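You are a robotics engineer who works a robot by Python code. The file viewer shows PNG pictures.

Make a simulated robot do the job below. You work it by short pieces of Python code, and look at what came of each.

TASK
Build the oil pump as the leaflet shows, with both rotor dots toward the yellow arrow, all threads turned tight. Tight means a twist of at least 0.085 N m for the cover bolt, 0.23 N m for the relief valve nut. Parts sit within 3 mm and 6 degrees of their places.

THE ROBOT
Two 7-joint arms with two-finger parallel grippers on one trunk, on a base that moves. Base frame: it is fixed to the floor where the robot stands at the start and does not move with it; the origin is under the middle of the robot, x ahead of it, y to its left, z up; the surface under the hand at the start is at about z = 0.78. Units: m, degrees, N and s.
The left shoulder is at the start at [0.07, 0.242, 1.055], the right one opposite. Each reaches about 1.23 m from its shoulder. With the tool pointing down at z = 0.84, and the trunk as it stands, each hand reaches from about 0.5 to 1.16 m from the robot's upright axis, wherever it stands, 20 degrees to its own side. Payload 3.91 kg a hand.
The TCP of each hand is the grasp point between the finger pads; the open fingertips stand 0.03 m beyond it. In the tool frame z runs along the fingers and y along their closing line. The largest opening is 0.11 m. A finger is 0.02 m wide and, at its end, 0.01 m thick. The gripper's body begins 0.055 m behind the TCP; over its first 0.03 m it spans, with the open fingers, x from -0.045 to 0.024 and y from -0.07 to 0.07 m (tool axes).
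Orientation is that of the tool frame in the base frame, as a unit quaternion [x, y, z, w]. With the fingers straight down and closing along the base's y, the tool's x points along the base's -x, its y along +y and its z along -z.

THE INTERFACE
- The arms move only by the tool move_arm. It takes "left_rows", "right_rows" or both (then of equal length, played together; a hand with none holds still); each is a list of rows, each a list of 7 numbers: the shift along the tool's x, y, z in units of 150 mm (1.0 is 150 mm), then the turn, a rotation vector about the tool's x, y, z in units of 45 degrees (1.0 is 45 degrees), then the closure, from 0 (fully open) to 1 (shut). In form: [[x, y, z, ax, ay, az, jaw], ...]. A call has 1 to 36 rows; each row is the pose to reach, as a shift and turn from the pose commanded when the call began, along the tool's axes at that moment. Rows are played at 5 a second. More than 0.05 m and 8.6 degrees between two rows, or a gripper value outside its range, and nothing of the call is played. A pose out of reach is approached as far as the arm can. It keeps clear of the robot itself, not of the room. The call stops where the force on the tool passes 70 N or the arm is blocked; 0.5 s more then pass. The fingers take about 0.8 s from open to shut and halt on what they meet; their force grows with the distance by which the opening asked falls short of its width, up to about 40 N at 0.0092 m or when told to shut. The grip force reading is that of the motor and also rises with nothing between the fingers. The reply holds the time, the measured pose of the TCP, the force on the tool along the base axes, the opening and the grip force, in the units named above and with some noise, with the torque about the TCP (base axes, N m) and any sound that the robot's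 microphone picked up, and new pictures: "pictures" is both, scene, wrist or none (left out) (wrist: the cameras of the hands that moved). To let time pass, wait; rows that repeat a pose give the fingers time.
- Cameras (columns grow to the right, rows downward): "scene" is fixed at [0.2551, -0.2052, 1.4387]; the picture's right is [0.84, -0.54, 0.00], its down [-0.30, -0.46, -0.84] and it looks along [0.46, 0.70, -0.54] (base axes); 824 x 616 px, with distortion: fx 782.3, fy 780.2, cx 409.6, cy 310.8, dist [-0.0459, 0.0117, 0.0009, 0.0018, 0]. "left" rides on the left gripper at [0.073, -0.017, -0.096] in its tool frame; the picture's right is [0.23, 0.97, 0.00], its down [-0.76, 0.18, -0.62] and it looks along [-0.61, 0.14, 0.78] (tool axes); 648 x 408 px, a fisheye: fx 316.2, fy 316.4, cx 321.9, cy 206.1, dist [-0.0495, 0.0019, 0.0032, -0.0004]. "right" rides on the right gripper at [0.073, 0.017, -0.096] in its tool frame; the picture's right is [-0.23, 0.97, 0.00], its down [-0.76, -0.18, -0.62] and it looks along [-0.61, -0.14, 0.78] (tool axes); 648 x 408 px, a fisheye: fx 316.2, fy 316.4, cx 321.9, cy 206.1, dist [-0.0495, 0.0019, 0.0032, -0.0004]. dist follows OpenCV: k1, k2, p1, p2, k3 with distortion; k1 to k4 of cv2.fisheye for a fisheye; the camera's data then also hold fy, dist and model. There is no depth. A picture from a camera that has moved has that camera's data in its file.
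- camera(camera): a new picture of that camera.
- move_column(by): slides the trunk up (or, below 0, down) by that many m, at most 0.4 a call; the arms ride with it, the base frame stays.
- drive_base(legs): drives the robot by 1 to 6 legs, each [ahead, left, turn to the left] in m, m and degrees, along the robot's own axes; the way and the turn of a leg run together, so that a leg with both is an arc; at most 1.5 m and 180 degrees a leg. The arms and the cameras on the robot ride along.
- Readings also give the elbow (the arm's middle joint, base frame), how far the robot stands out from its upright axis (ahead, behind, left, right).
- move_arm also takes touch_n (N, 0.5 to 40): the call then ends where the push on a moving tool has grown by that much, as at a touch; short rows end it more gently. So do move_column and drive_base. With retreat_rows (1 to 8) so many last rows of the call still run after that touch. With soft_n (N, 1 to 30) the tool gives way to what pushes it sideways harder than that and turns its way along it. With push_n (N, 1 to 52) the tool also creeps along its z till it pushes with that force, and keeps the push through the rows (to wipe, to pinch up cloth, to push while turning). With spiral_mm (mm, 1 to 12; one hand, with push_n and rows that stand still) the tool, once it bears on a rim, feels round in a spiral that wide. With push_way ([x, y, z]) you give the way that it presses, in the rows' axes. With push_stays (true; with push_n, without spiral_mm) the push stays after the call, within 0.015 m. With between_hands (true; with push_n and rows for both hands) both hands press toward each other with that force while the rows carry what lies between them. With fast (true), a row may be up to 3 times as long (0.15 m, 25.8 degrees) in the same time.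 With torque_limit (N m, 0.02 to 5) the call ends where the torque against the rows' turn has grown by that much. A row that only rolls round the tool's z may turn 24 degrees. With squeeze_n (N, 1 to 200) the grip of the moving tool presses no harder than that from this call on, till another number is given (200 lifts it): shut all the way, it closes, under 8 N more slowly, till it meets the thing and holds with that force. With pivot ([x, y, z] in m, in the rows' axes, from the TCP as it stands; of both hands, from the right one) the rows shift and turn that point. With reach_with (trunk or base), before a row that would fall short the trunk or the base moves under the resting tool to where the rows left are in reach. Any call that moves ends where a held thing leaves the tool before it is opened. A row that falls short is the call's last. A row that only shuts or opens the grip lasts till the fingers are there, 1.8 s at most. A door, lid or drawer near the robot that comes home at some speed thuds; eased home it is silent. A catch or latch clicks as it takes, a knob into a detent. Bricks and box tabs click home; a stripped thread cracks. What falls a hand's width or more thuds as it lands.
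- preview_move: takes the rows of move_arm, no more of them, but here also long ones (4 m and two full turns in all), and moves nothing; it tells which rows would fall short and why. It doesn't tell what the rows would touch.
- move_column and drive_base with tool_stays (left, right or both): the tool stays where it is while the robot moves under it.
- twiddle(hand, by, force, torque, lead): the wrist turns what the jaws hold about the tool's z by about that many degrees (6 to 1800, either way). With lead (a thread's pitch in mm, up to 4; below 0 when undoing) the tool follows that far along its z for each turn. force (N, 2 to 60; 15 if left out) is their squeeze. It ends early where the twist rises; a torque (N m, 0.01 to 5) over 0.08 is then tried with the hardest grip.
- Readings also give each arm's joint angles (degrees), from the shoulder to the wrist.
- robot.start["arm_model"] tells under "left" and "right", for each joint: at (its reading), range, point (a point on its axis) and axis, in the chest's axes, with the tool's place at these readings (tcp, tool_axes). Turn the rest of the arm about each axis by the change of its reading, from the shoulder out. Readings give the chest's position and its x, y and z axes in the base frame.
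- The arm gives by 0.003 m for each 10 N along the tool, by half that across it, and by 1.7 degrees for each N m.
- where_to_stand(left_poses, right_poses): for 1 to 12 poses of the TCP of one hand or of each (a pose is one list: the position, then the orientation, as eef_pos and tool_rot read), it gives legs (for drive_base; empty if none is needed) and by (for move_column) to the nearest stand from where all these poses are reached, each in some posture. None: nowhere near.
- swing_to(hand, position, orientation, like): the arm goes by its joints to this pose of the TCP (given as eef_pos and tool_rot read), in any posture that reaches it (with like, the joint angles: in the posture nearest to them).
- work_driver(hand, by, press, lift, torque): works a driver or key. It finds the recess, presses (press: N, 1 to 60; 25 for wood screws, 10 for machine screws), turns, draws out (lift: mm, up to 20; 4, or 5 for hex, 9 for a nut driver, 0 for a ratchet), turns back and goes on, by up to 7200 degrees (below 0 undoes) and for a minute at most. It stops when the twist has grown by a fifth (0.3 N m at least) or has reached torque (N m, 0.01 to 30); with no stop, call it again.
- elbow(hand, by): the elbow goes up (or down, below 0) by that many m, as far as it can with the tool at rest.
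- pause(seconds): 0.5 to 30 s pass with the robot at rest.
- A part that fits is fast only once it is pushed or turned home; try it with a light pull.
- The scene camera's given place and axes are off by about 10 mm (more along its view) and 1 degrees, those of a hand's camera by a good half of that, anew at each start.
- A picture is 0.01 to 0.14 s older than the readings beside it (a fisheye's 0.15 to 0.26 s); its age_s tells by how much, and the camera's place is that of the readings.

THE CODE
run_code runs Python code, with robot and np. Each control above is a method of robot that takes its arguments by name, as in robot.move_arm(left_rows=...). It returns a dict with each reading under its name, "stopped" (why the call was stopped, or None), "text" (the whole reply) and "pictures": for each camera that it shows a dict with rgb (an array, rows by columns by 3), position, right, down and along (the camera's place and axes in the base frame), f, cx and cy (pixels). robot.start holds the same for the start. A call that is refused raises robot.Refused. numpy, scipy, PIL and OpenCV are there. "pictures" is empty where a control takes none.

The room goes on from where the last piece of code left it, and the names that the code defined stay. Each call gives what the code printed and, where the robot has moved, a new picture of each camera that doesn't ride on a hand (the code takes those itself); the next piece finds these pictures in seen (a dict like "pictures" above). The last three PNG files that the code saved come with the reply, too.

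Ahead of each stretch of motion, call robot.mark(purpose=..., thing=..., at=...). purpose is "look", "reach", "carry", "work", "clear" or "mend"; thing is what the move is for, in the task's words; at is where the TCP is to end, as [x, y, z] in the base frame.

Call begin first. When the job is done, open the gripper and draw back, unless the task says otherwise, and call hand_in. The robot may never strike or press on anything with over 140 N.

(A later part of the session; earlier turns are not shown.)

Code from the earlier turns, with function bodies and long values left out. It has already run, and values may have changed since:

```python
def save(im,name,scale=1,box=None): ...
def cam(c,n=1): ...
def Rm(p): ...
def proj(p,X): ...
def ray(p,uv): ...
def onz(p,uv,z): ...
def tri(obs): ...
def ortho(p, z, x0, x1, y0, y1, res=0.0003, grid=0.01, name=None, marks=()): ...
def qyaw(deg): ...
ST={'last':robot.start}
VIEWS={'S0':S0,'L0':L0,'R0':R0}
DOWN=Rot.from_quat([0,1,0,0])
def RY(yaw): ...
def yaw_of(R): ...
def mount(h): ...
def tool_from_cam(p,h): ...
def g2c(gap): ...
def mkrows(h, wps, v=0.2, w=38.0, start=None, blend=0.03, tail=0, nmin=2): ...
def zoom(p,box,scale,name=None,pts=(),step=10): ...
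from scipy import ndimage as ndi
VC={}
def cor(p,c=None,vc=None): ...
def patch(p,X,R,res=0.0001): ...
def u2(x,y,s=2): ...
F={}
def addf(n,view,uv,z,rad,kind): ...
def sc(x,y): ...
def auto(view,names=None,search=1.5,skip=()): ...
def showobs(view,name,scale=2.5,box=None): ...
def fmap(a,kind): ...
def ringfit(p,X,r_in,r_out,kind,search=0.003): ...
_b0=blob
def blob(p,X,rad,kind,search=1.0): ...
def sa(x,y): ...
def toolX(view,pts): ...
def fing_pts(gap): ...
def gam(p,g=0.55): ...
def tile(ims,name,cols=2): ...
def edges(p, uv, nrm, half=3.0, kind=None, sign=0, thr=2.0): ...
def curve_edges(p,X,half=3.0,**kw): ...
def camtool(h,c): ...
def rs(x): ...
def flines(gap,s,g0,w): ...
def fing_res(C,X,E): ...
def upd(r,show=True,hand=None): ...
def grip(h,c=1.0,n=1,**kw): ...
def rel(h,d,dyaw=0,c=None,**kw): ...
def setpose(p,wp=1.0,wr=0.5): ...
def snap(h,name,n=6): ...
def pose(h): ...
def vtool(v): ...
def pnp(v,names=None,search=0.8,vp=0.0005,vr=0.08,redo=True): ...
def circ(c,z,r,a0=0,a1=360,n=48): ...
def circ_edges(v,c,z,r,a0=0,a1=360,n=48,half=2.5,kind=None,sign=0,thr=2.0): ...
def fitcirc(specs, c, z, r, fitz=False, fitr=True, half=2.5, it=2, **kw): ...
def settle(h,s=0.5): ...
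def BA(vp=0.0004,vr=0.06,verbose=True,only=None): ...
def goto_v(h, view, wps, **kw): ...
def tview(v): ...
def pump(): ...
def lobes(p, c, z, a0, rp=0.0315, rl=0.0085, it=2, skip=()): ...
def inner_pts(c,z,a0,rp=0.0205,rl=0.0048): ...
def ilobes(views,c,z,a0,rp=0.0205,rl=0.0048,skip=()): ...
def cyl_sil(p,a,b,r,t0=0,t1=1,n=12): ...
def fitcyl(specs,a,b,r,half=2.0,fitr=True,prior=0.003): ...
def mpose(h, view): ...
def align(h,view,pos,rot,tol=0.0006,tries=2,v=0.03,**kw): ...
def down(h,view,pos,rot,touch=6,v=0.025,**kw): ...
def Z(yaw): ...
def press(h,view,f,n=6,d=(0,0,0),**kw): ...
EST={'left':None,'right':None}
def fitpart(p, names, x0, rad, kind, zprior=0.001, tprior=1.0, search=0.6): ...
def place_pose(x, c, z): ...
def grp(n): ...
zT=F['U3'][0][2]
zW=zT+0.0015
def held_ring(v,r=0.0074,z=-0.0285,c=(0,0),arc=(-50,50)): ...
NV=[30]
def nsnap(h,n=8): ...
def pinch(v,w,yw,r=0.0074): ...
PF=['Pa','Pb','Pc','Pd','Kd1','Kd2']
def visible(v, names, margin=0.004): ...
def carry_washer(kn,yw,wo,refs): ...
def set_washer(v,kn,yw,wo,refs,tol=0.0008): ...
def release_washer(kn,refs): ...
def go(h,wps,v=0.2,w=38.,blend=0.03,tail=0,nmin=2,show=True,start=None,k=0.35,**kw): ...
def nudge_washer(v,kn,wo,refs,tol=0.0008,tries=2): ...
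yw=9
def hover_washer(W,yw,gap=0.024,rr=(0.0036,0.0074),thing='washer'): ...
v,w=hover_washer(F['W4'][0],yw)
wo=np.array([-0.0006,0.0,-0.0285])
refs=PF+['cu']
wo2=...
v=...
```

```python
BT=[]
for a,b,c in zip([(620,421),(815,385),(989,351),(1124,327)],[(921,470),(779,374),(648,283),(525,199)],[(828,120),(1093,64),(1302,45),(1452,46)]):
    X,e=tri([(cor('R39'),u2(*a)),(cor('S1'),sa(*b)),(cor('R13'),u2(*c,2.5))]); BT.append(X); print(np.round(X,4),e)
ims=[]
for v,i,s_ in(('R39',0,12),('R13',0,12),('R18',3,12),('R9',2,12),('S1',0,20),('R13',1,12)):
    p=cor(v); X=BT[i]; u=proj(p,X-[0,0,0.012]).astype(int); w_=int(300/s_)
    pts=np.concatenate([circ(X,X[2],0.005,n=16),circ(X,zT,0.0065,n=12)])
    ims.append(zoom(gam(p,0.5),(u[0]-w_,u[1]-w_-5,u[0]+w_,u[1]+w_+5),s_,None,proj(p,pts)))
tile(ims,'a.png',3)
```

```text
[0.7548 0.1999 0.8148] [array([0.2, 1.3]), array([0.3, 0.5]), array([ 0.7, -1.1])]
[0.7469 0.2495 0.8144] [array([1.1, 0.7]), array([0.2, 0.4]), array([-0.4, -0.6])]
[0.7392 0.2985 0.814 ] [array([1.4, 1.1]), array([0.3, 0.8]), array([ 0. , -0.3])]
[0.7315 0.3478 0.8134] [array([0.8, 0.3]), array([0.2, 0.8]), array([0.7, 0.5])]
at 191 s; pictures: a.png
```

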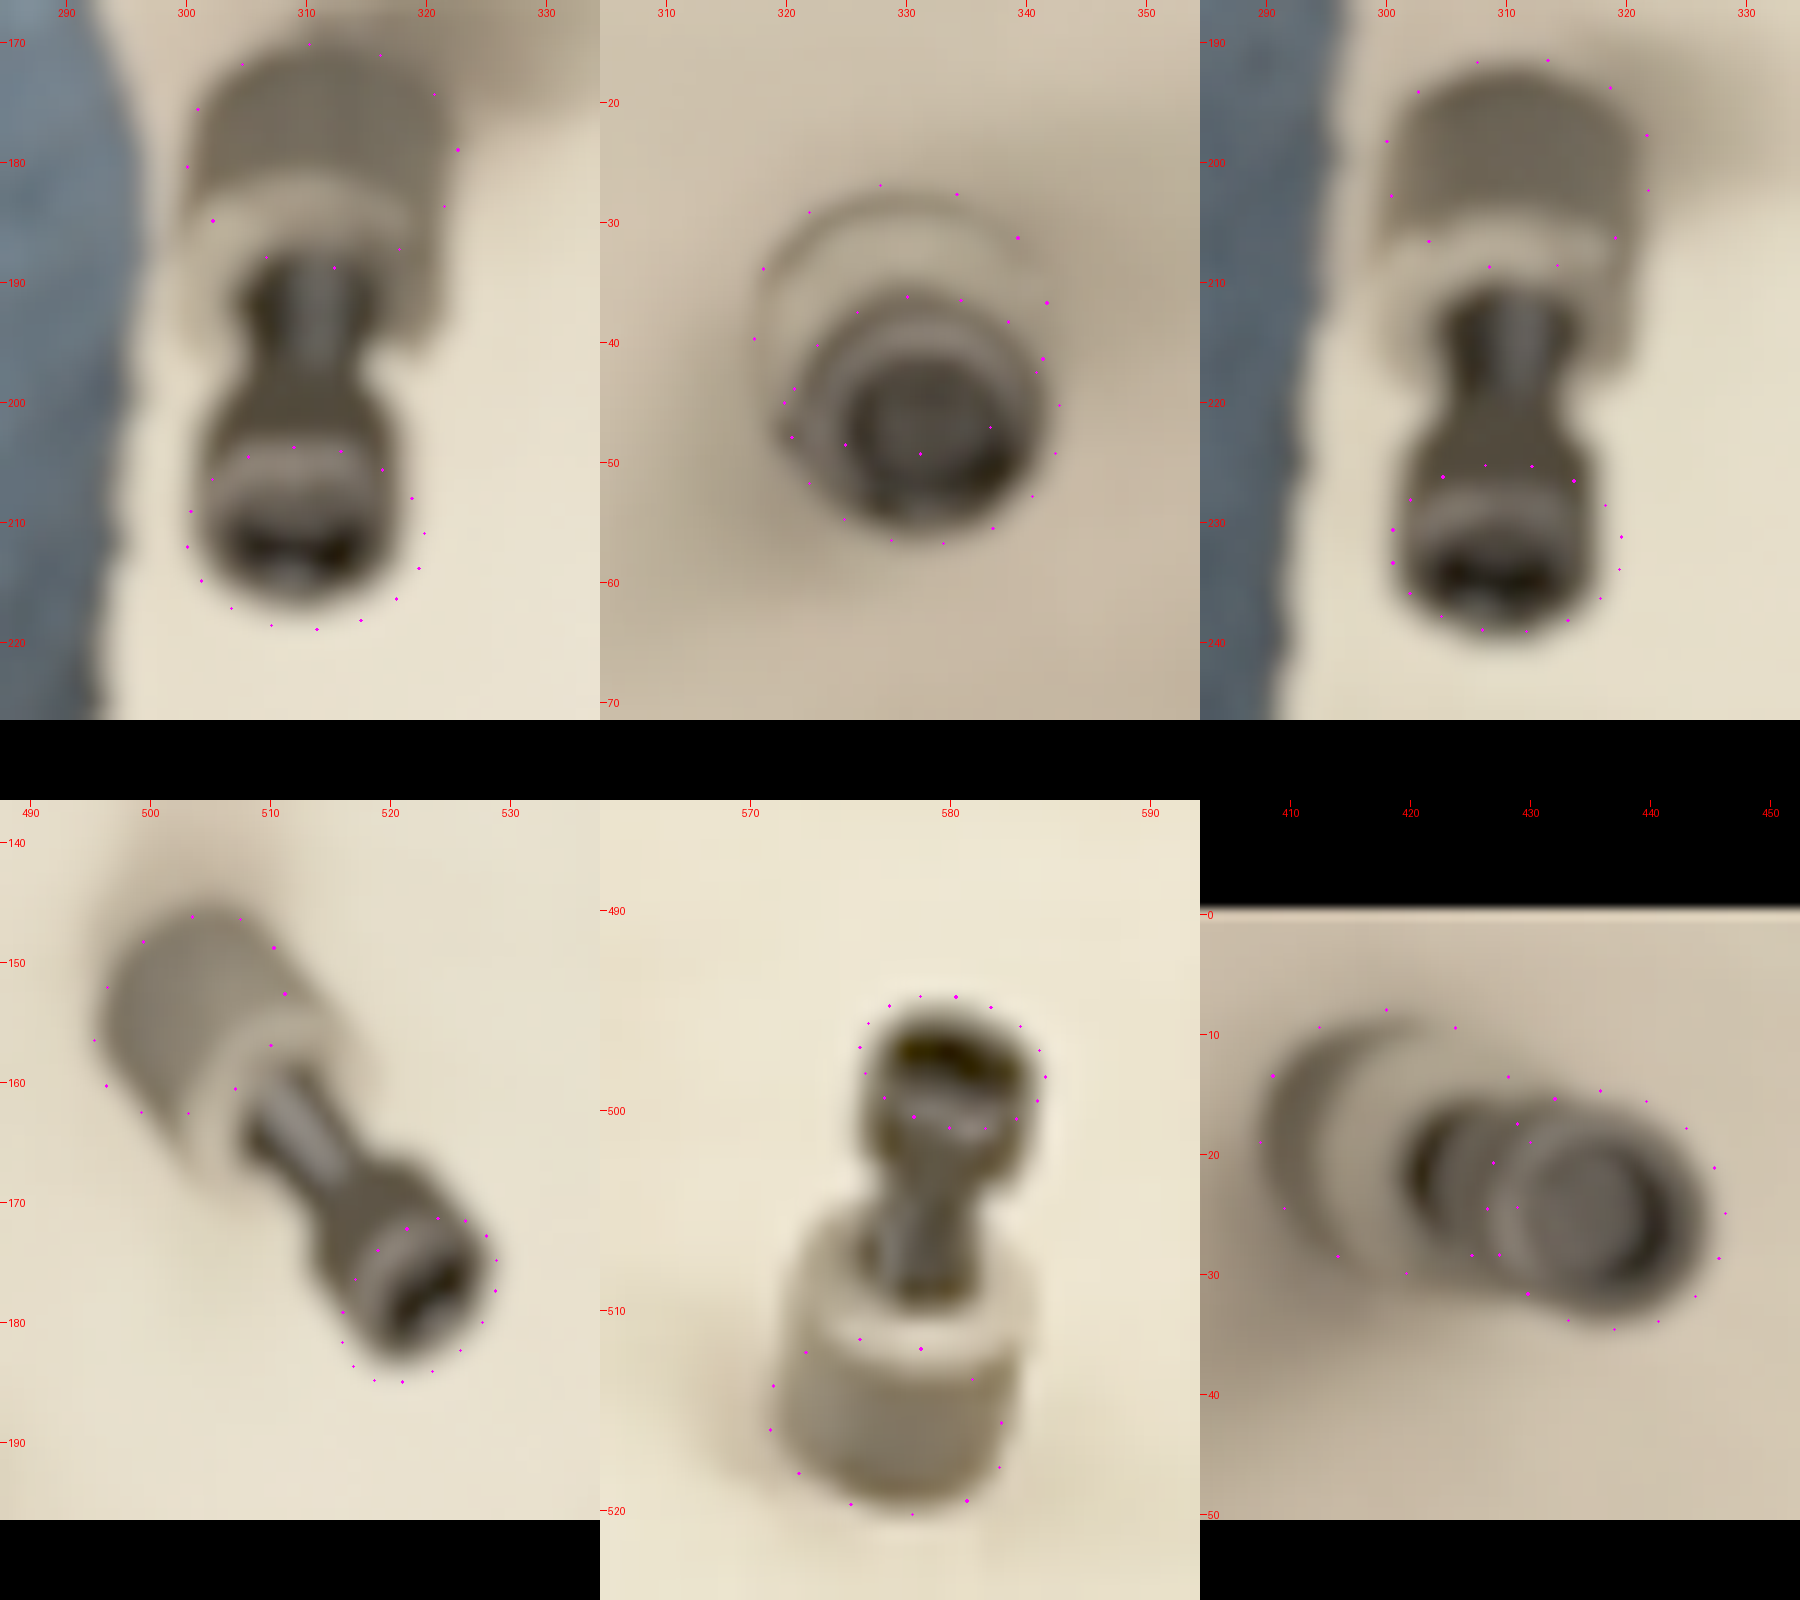

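```python
zB=0.8142
def hover_bolt(i,yw=9):
    B=BT[i]; robot.mark(purpose='reach',thing='cover bolt',at=[B[0],B[1],zB+0.025])
    p,R=pose('right'); d=p[:2]-B[:2]; d/=np.linalg.norm(d)
    go('right',[(np.r_[p[:2],0.914],R),(np.r_[B[:2]+0.012*d,0.90],yw,g2c(0.021)),(np.r_[B[:2],zB+0.040],yw,g2c(0.021))],v=0.17,blend=0.018,show=False)
    settle('right',0.5); v=nsnap('right'); VC[v]=np.zeros(6)
    pnp(v,visible(v,['Pd','cu','U3','U4','Pa']),vp=0.0007)
    p=cor(v); uv=_b0(p,np.r_[B[:2],zB-0.002],0.0046,'dark',0.6); c=onz(p,uv,zB-0.002) if uv is not None else B
    x,E=fitcirc([(v,yw-100,yw+85)],c,zB-0.0004,0.0044,half=2.5,fitr=False,kind='bright',sign=1); print('from map',np.round((x[:2]-B[:2])*1e3,1))
    zoom(gam(VIEWS[v],0.55),(290,105,350,175),10,'a.png',np.r_[proj(p,circ(x,x[2],x[3],n=20)),proj(p,circ(x,zT,0.0062,yw+90,yw+270,9))])
    return v,x
yw=9
v,b=hover_bolt(3)
```

```text
settled right [0.732  0.3478 0.8533] [-0.1  -0.05  9.11] F [-0.5, -0.7, -1.1] T [0.03, 0.0, -0.02] gap 0.0235 0.2
R52 pnp [-0.01  0.18  0.87] [ 0.03 -0.01 -0.12] {'Pd': 0.5, 'cu': 0.5} tool [0.732  0.3479 0.8542] [-0.07 -0.07  8.99]
circle [0.73201 0.34793 0.8138  0.0044 ] n 30 mad mm 0.044
from map [0.5 0.1]
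at 194 s; pictures: scene, a.png
```

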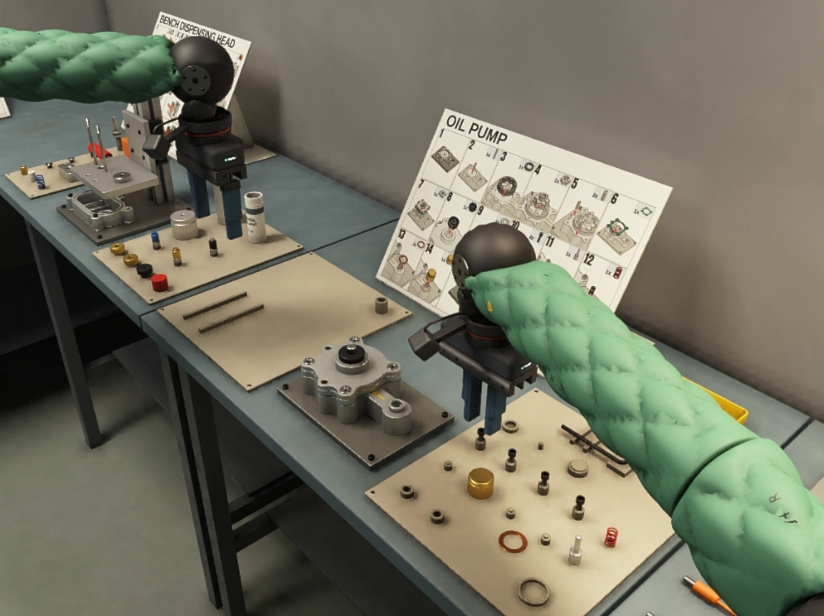

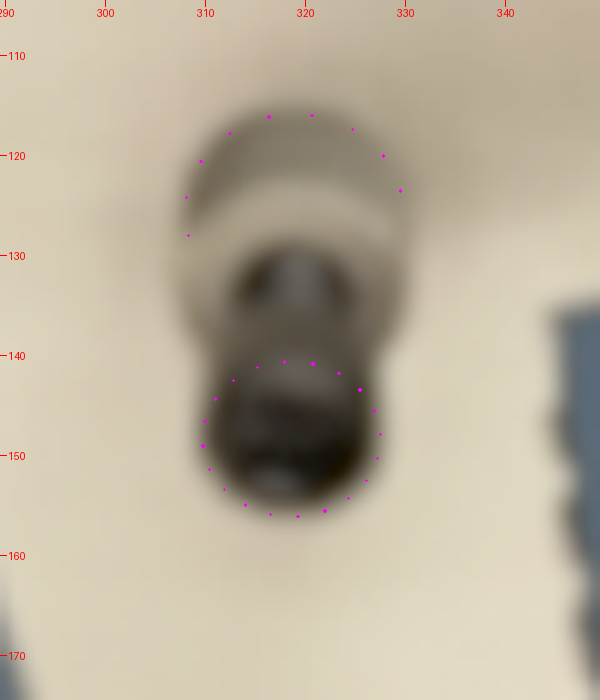

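```python
def bolt_in_tool(v,z,c=(0,0),arc=(-95,80)):
    x,E=fitcirc([(tview(v),arc[0],arc[1])],c,z-0.0004,0.0044,half=3.5,it=3,fitr=False,kind='bright',sign=1); return x
def grip_bolt(v,b,yw=9):
    tg=np.r_[b[:2],zB+0.025]
    go('right',[(tg,yw,g2c(0.018))],v=0.04,tail=2,start=mpose('right',v),show=False,squeeze_n=200)
    v2=nsnap('right',6); p,R=mpose('right',v); x=bolt_in_tool(v2,zB-p[2],Z(-yw).apply(tg-p)); print('z err %.1f'%((p[2]-tg[2])*1e3))
    if abs(x[0])>0.0007 or abs(x[1])>0.0012 or abs(p[2]-tg[2])>0.001:
        q,Rq=pose('right'); EST['right']=None
        go('right',[(q+0.65*np.r_[Z(yw).apply([x[0],x[1],0])[:2],tg[2]-p[2]],yw)],v=0.01,tail=1,show=False)
    grip('right',1.0,squeeze_n=30)
    v3=nsnap('right',6); p,R=mpose('right',v); print('z err %.1f'%((p[2]-tg[2])*1e3))
    x3=bolt_in_tool(v3,zB-p[2],(0,0),(-50,25))
    tile([zoom(gam(VIEWS[k],0.55),(290,120,350,190),9,None,proj(tview(k),circ(y,y[2],y[3],n=20))) for k,y in((v2,x),(v3,x3))],'a.png')
    return np.array([x3[0],0,zB-p[2]])
bo=grip_bolt(v,b)
```

```text
circle [-0.00019  0.0011  -0.02548  0.0044 ] n 29 mad mm 0.056
z err 0.1
right t=197.4 [0.7326, 0.3468, 0.8385] rpy [0.   0.   9.18] F [0.6, 0.1, 1.1] T [-0.02, 0.0, -0.03] gap 0.0085 gf 28.8 J [85.8, 14.7, -86.8, 97.3, -94.2, 92.3, -106.8] stop: None
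    ["right joints allow a turn about the tool's z of: [280.0, -60.0]"]
z err 0.1
circle [ 0.00051 -0.00044 -0.02554  0.0044 ] n 12 mad mm 0.060
at 197 s; pictures: scene, a.png
```

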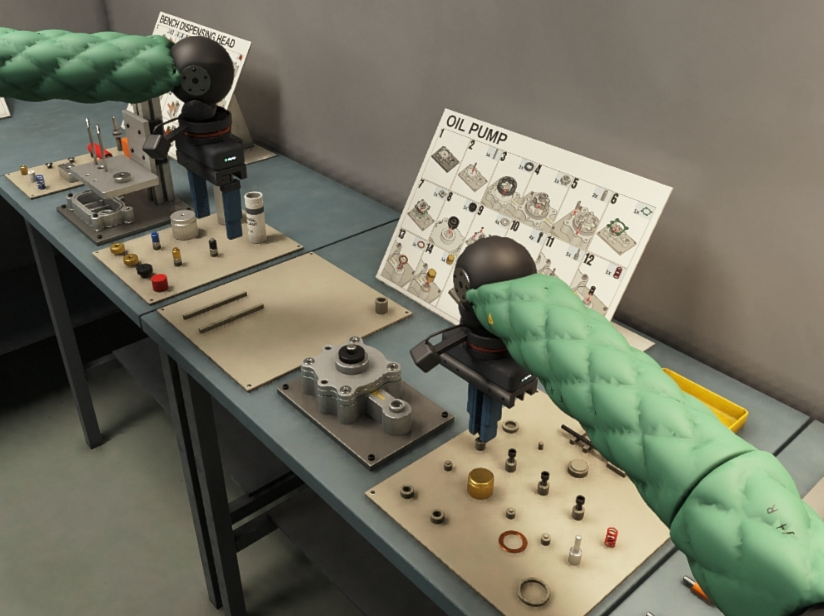

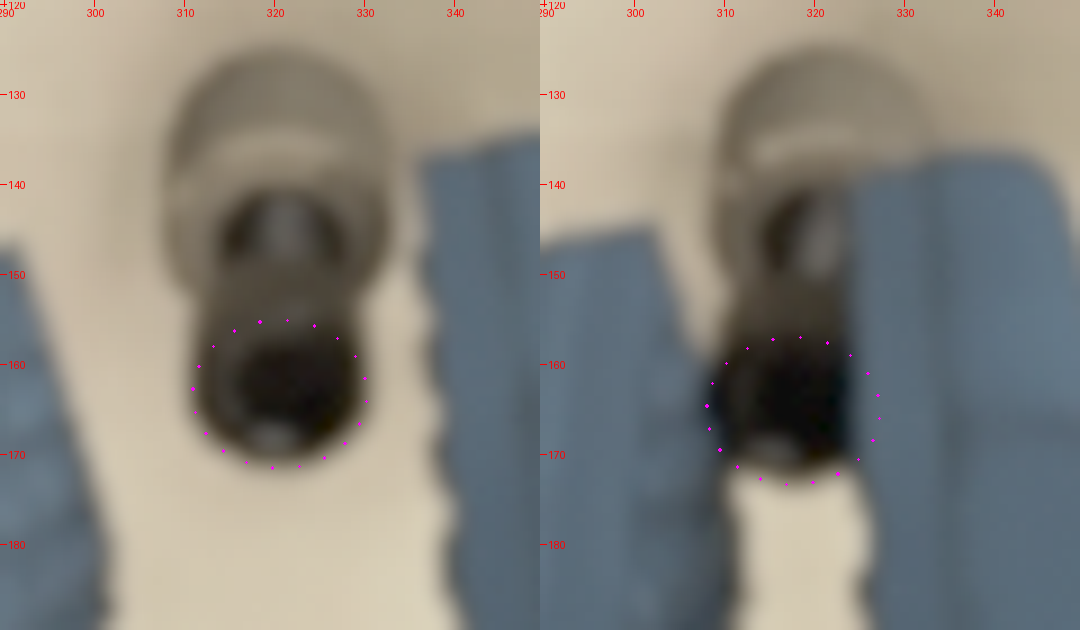

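```python
LB=0.0277
def carry_bolt(kn,bo,yw=9,refs=None):
    K=F[kn][0]; tg=np.r_[K[:2]-Z(yw).apply(bo)[:2],K[2]+0.0015+0.0055+LB-bo[2]]
    robot.mark(purpose='carry',thing='cover bolt',at=[tg[0],tg[1],tg[2]-0.024])
    p,R=pose('right'); d=p[:2]-K[:2]; d/=np.linalg.norm(d); top=0.915 if kn in('K1','K4') else 0.932
    go('right',[(np.r_[p[:2],top-0.01],R),(np.r_[tg[:2]+0.004*d,top],yw),(tg,yw)],v=0.15,blend=0.015,show=False)
    settle('right',0.5); v=nsnap('right'); t,R=pnp(v,visible(v,refs or PF+['cu']),vp=0.001); print('off mm',np.round((t-tg)*1e3,1))
    tv=tview(v); s=nsnap_s()
    tip=t+(R*DOWN.inv()).apply(bo-[0,0,LB]); sv=cor(s); u=proj(sv,tip).astype(int)
    tile([zoom(gam(VIEWS[v],0.55),(290,115,350,185),10,None,np.r_[proj(tv,circ(bo,bo[2]-0.0004,0.0044,n=20)),proj(tv,circ(bo,bo[2]-LB+0.0005,0.0025,90,270,9))]),
          zoom(gam(sv,0.6),(u[0]-17,u[1]-25,u[0]+18,u[1]+12),19,None,proj(sv,circ(tip,tip[2],0.0025,n=10)))],'a.png')
    return v
def nsnap_s():
    NV[0]+=1; name='S%d'%NV[0]; snap('scene',name,6); return name
v=carry_bolt('K1',bo)
```

```text
settled right [0.6173 0.4779 0.8954] [0.   0.06 9.1 ] F [0.8, 0.0, -0.8] T [0.02, -0.02, 0.01] gap 0.0085 28.4
R55 pnp [ 0.56 -0.55  0.89] [0.03 0.01 0.  ] {'Pa': 0.0, 'Pb': 0.3, 'Kd1': 0.4, 'Kd2': 0.1, 'cu': 0.1} tool [0.6179 0.4774 0.8963] [0.04 0.07 9.1 ]
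off mm [1.4 1.1 0.1]
at 200 s; pictures: scene, a.png
```

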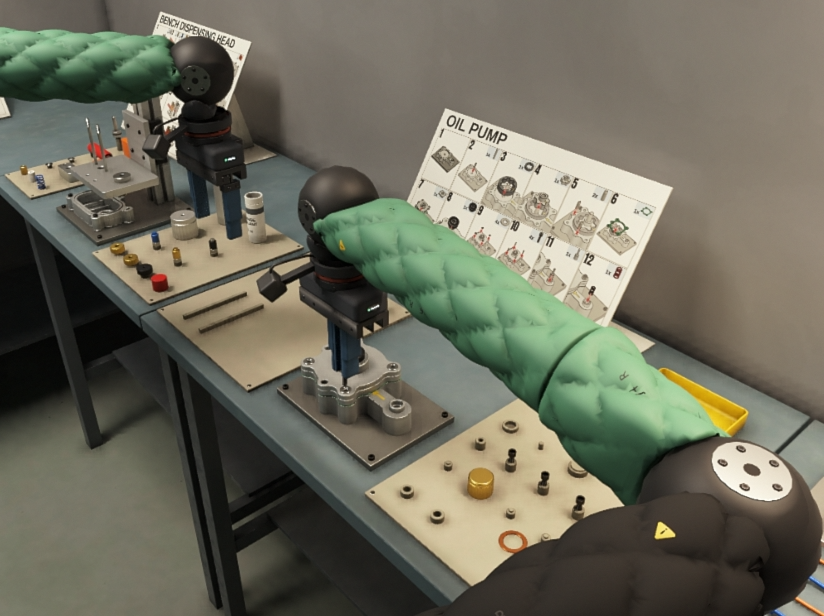

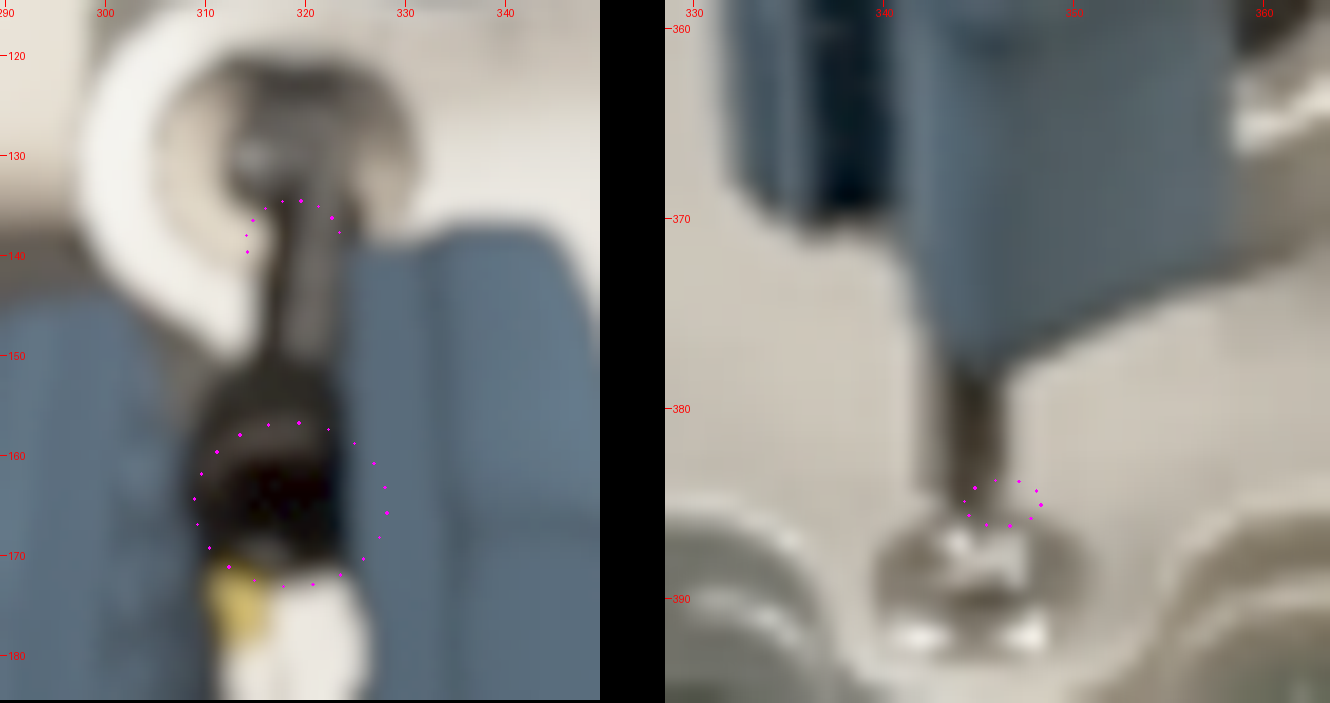

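```python
sname='S%d'%NV[0]
def bolt_tip(v,sname,bo,show='a.png',guess=(0,0)):
    t,R=vtool(v); Rz=R*DOWN.inv(); head=t+Rz.apply(bo); tip0=t+Rz.apply(bo+[guess[0],guess[1],-LB]); sv=cor(sname); hv=cor(v)
    # search for the lean that makes the shank darkest in both pictures
    best=[]
    g=np.arange(-0.004,0.00401,0.0002)
    ims=[ndi.gaussian_filter(p['rgb'].astype(float).mean(-1),0.3) for p in(hv,sv)]
    def edge_score(p,im,tip,t0,t1,sides):
        sc_=0
        for dr,sg in((0.0006,1),(-0.0006,-1)):
            S=cyl_sil(p,tip,head,0.0025+dr*(1 if p is hv else 1.6),t0,t1,8)
            for s in sides:
                uv=proj(p,S[s]); sc_+=sg*ndi.map_coordinates(im,[uv[:,1],uv[:,0]],order=1).mean()
        return sc_/len(sides)
    M=np.zeros((len(g),len(g)))
    left=int(proj(hv,cyl_sil(hv,tip0,head,0.0025)[1][3])[0]<proj(hv,cyl_sil(hv,tip0,head,0.0025)[0][3])[0])
    for i,a in enumerate(g):
        for j,b_ in enumerate(g):
            tip=t+Rz.apply(bo+[a,b_,-LB]); M[i,j]=edge_score(hv,ims[0],tip,0.2,0.5,(left,))+edge_score(sv,ims[1],tip,0.08,0.35,(0,1))
    i,j=np.unravel_index(M.argmax(),M.shape); d=np.array([g[i],g[j],-LB]); tip=t+Rz.apply(bo+d); u=proj(sv,tip).astype(int)
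    print('tip lean mm',np.round(d[:2]*1e3,1),'score',round(M.max(),1))
    tile([zoom(gam(hv,0.55),(290,115,350,185),10,None,proj(hv,np.concatenate(cyl_sil(hv,tip,head,0.0025,0,0.75,8)+[circ(tip,tip[2],0.0022,n=12)]))),
          zoom(gam(sv,0.6),(u[0]-17,u[1]-25,u[0]+18,u[1]+12),19,None,proj(sv,np.concatenate(cyl_sil(sv,tip,head,0.0025,0,0.75,8)+[circ(F[KN][0],F[KN][0][2]+0.0015,0.0071,n=16)])))],show)
    return d
KN='K1'; dl=bolt_tip(v,sname,bo)
```

```text
tip lean mm [-2.2  1.6] score 201.5
at 200 s; pictures: a.png
```

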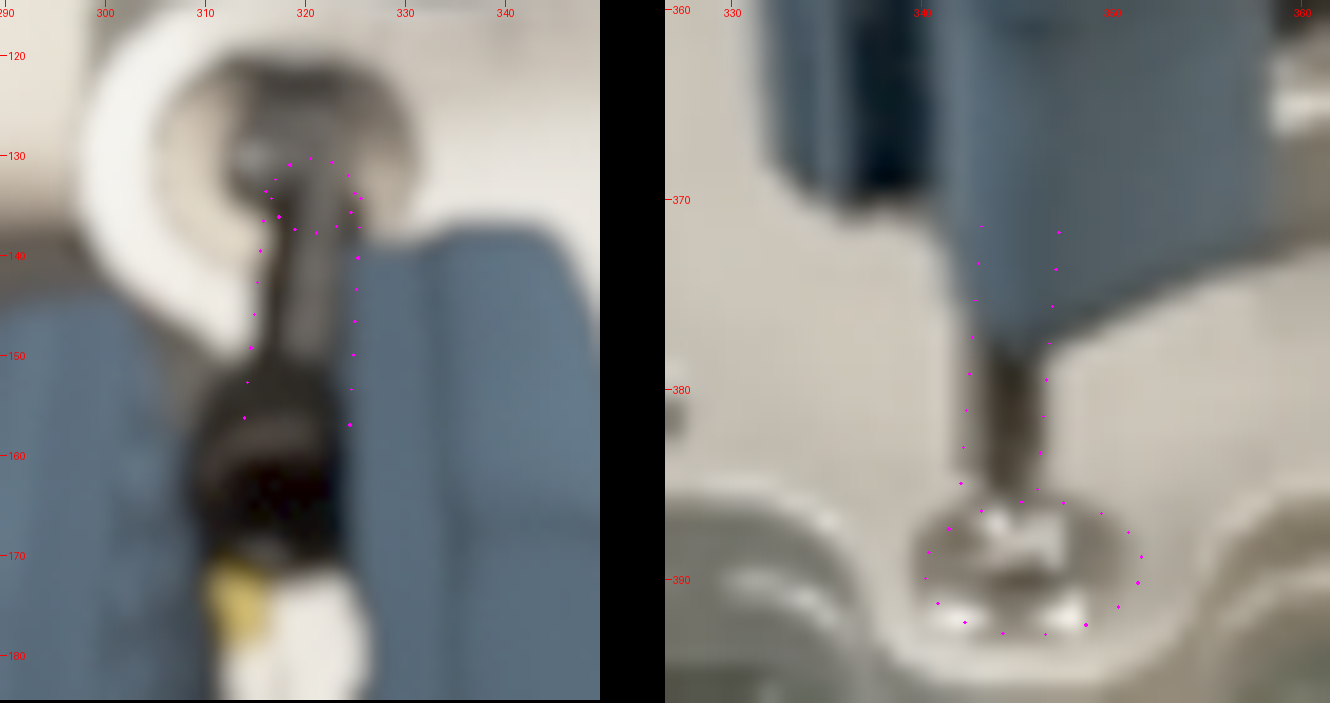

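```python
def vcheck(refs=None):
    v=nsnap('right',6); pnp(v,visible(v,refs or PF+['cu']),vp=0.001); return v
K=F['K1'][0]; aim=K[:2]+[-0.0001,0.0004]
tg=np.r_[aim-Z(yw).apply(bo+dl)[:2],K[2]+0.0015+0.002+LB-bo[2]]
robot.mark(purpose='work',thing='cover bolt',at=[K[0],K[1],0.873])
go('right',[(tg,yw)],v=0.02,tail=2,start=mpose('right',v),show=False)
v=vcheck(); t,R=vtool(v); print('tip off mm',np.round((t-tg)*1e3,1))
if np.linalg.norm((t-tg)[:2])<0.001:
    p=down('right',v,tg+[0,0,-0.009],yw,touch=3,v=0.015); print('tip below cover top',K[2]-(p[2]+bo[2]-LB))
    v=vcheck()
zoom(gam(VIEWS[v],0.55),(290,115,350,185),10,'a.png');
```

```text
R57 pnp [-0.12 -0.18  0.42] [ 0.05  0.02 -0.04] {'Pa': 0.0, 'Pb': 0.2, 'Kd1': 0.2, 'Kd2': 0.0, 'cu': 0.2} tool [0.6186 0.4765 0.8924] [0.05 0.06 9.09]
tip off mm [-0.2  1.  -0.3]
at 202 s; pictures: scene, a.png
```

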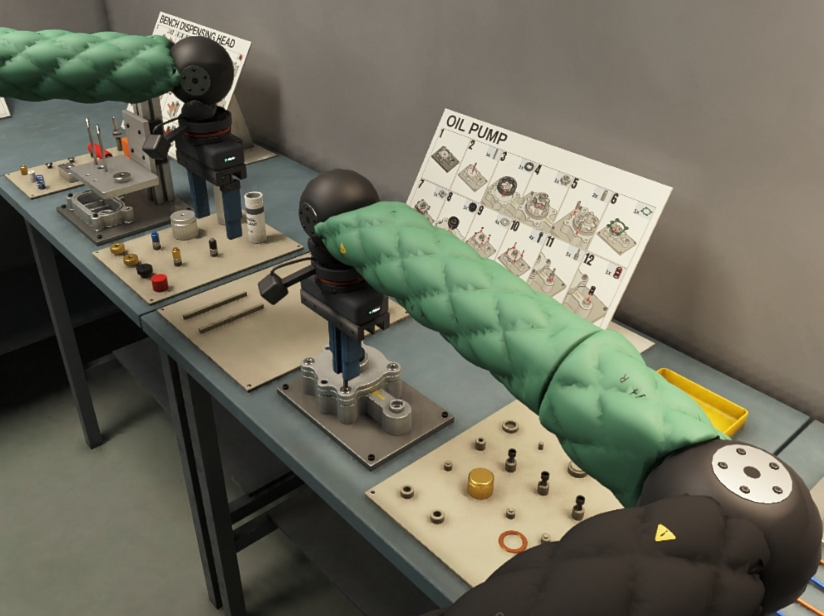

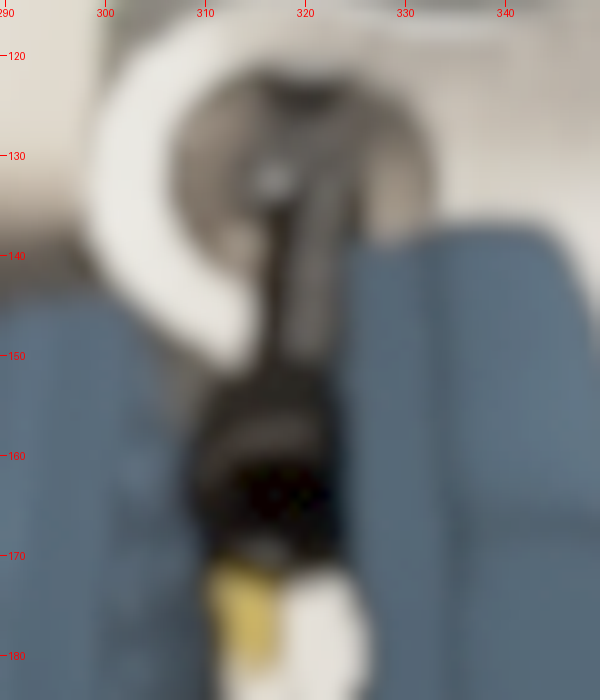

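```python
p=down('right',v,tg+[0,-0.0002,-0.009],yw,touch=3,v=0.015,k=0.8); print('tip below cover top',K[2]-(p[2]+bo[2]-LB))
v=vcheck(); t,R=vtool(v); print('off',np.round((t-tg)*1e3,1))
zoom(gam(VIEWS[v],0.55),(290,115,350,185),10,'a.png');
```

```text
down to [0.618  0.4746 0.8838] [ 0.03 -0.01  9.05] F [0.6, 0.5, -0.3] T [-0.06, -0.01, -0.03] gap 0.0085 |  []
tip below cover top 0.005361344438082227
R58 pnp [ 0.01 -0.41  1.21] [ 0.04  0.02 -0.03] {'Pa': 0.1, 'Pb': 0.3, 'Kd1': 0.3, 'Kd2': 0.1, 'cu': 0.2} tool [0.6182 0.4743 0.8846] [ 0.02 -0.01  9.06]
off [-0.6 -1.1 -8.1]
at 203 s; pictures: scene, a.png
```

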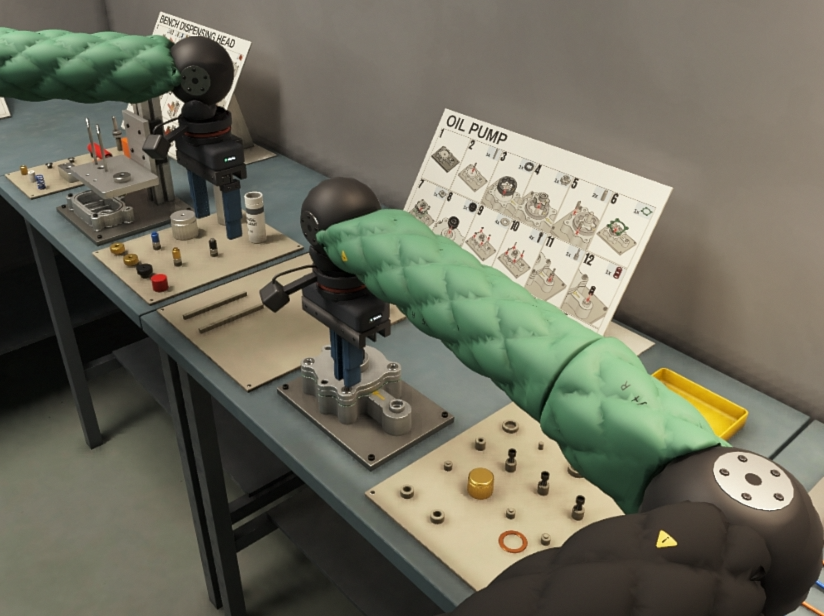

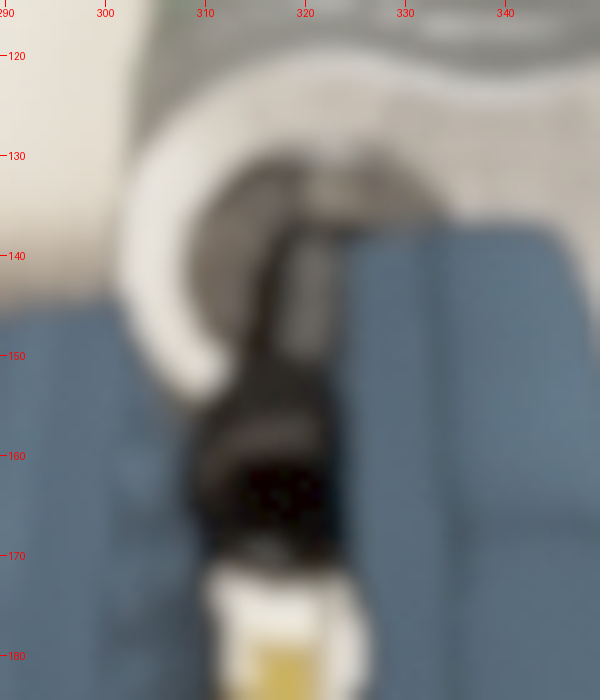

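```python
tg=np.r_[K[:2]-Z(yw).apply(bo*[0.6,0,0])[:2],K[2]-0.021+LB-bo[2]]
r=go('right',[(tg,yw)],v=0.015,start=mpose('right',v),touch_n=5,squeeze_n=8,show=True)
v=vcheck(); t,R=vtool(v); print('off',np.round((t-tg)*1e3,1),'tip below cover top',K[2]-(t[2]+bo[2]-LB))
s=nsnap_s(); u=proj(cor(s),K).astype(int)
tile([zoom(gam(VIEWS[v],0.55),(290,115,350,185),10),zoom(gam(VIEWS[s],0.6),(u[0]-17,u[1]-25,u[0]+18,u[1]+12),19)],'a.png')
```

```text
right t=204.9 [0.6173, 0.4761, 0.8712] rpy [ 0.11 -0.01  9.18] F [1.2, 2.6, -0.3] T [0.08, -0.07, 0.02] gap 0.0085 gf 28.8 J [87.9, 2.2, -86.2, 99.3, -92.0, 93.6, -92.3] stop: stopped in row 7 (right hand): the force on the tool changed by as much as was asked; the commanded pose now lies on the row's line, as far along as the tool got
    ["right joints allow a turn about the tool's z of: [270.0, -80.0]", "stopped in row 7 (right hand): the force on the tool changed by as much as was asked; the commanded pose now lies on the row's line, as far along as the tool got"]
   now [0.6171 0.4761 0.8713] [ 0.12 -0.01  9.16] rows 8 err [ 0.5 -0.6  4.3]
R59 pnp [0.28 0.19 0.43] [ 0.06  0.02 -0.04] {'Pa': 0.1, 'Pb': 0.2, 'Kd1': 0.3, 'Kd2': 0.1, 'cu': 0.2} tool [0.6174 0.4763 0.8717] [0.18 0.   9.12]
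off [0.7 0.  3.5] tip below cover top 0.017508622505051585
at 205 s; pictures: scene, a.png
```

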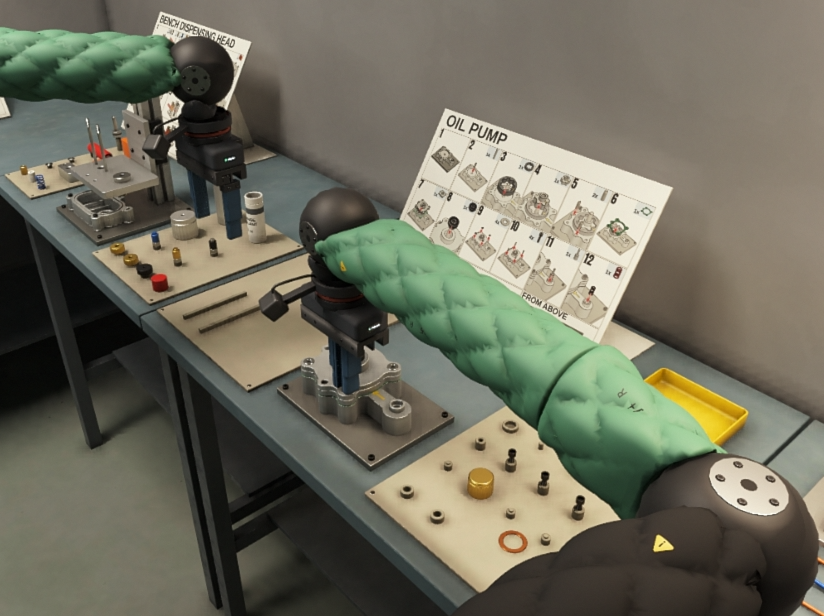

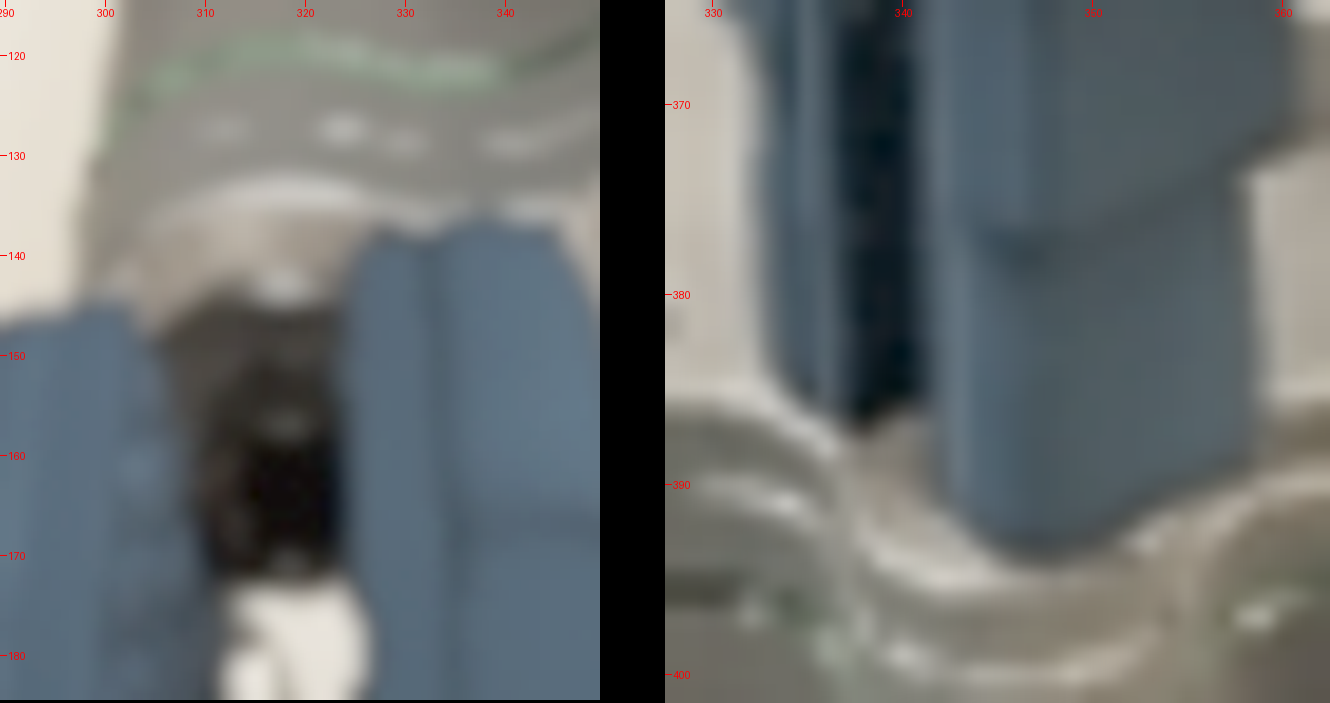

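```python
grip('right',g2c(0.016),squeeze_n=200)
v=vcheck(); t,R=vtool(v); print('tool off hole',np.round((t-K)*1e3,1))
hv=cor(v)
zoom(gam(VIEWS[v],0.5),(290,125,350,185),12,'a.png',np.r_[proj(hv,circ(K,0.8458,0.0044,n=20)),proj(hv,circ(K,K[2]+0.0015,0.0071,n=20))]);
```

```text
right t=205.7 [0.6163, 0.4748, 0.8714] rpy [-0.12 -0.11  8.72] F [-0.1, -0.6, -0.4] T [0.02, 0.01, 0.0] gap 0.0154 gf 0.1 J [88.0, 2.2, -86.3, 99.4, -92.0, 93.7, -91.9] stop: None
    ["right joints allow a turn about the tool's z of: [270.0, -80.0]"]
R61 pnp [ 0.76 -0.18  0.84] [ 0.04  0.   -0.02] {'Pa': 0.0, 'Pb': 0.2, 'Kd1': 0.2, 'Kd2': 0.2, 'cu': 0.2} tool [0.6172 0.4746 0.8722] [-0.04 -0.12  8.7 ]
tool off hole [ 0.2 -1.8 35.8]
at 206 s; pictures: scene, a.png
```

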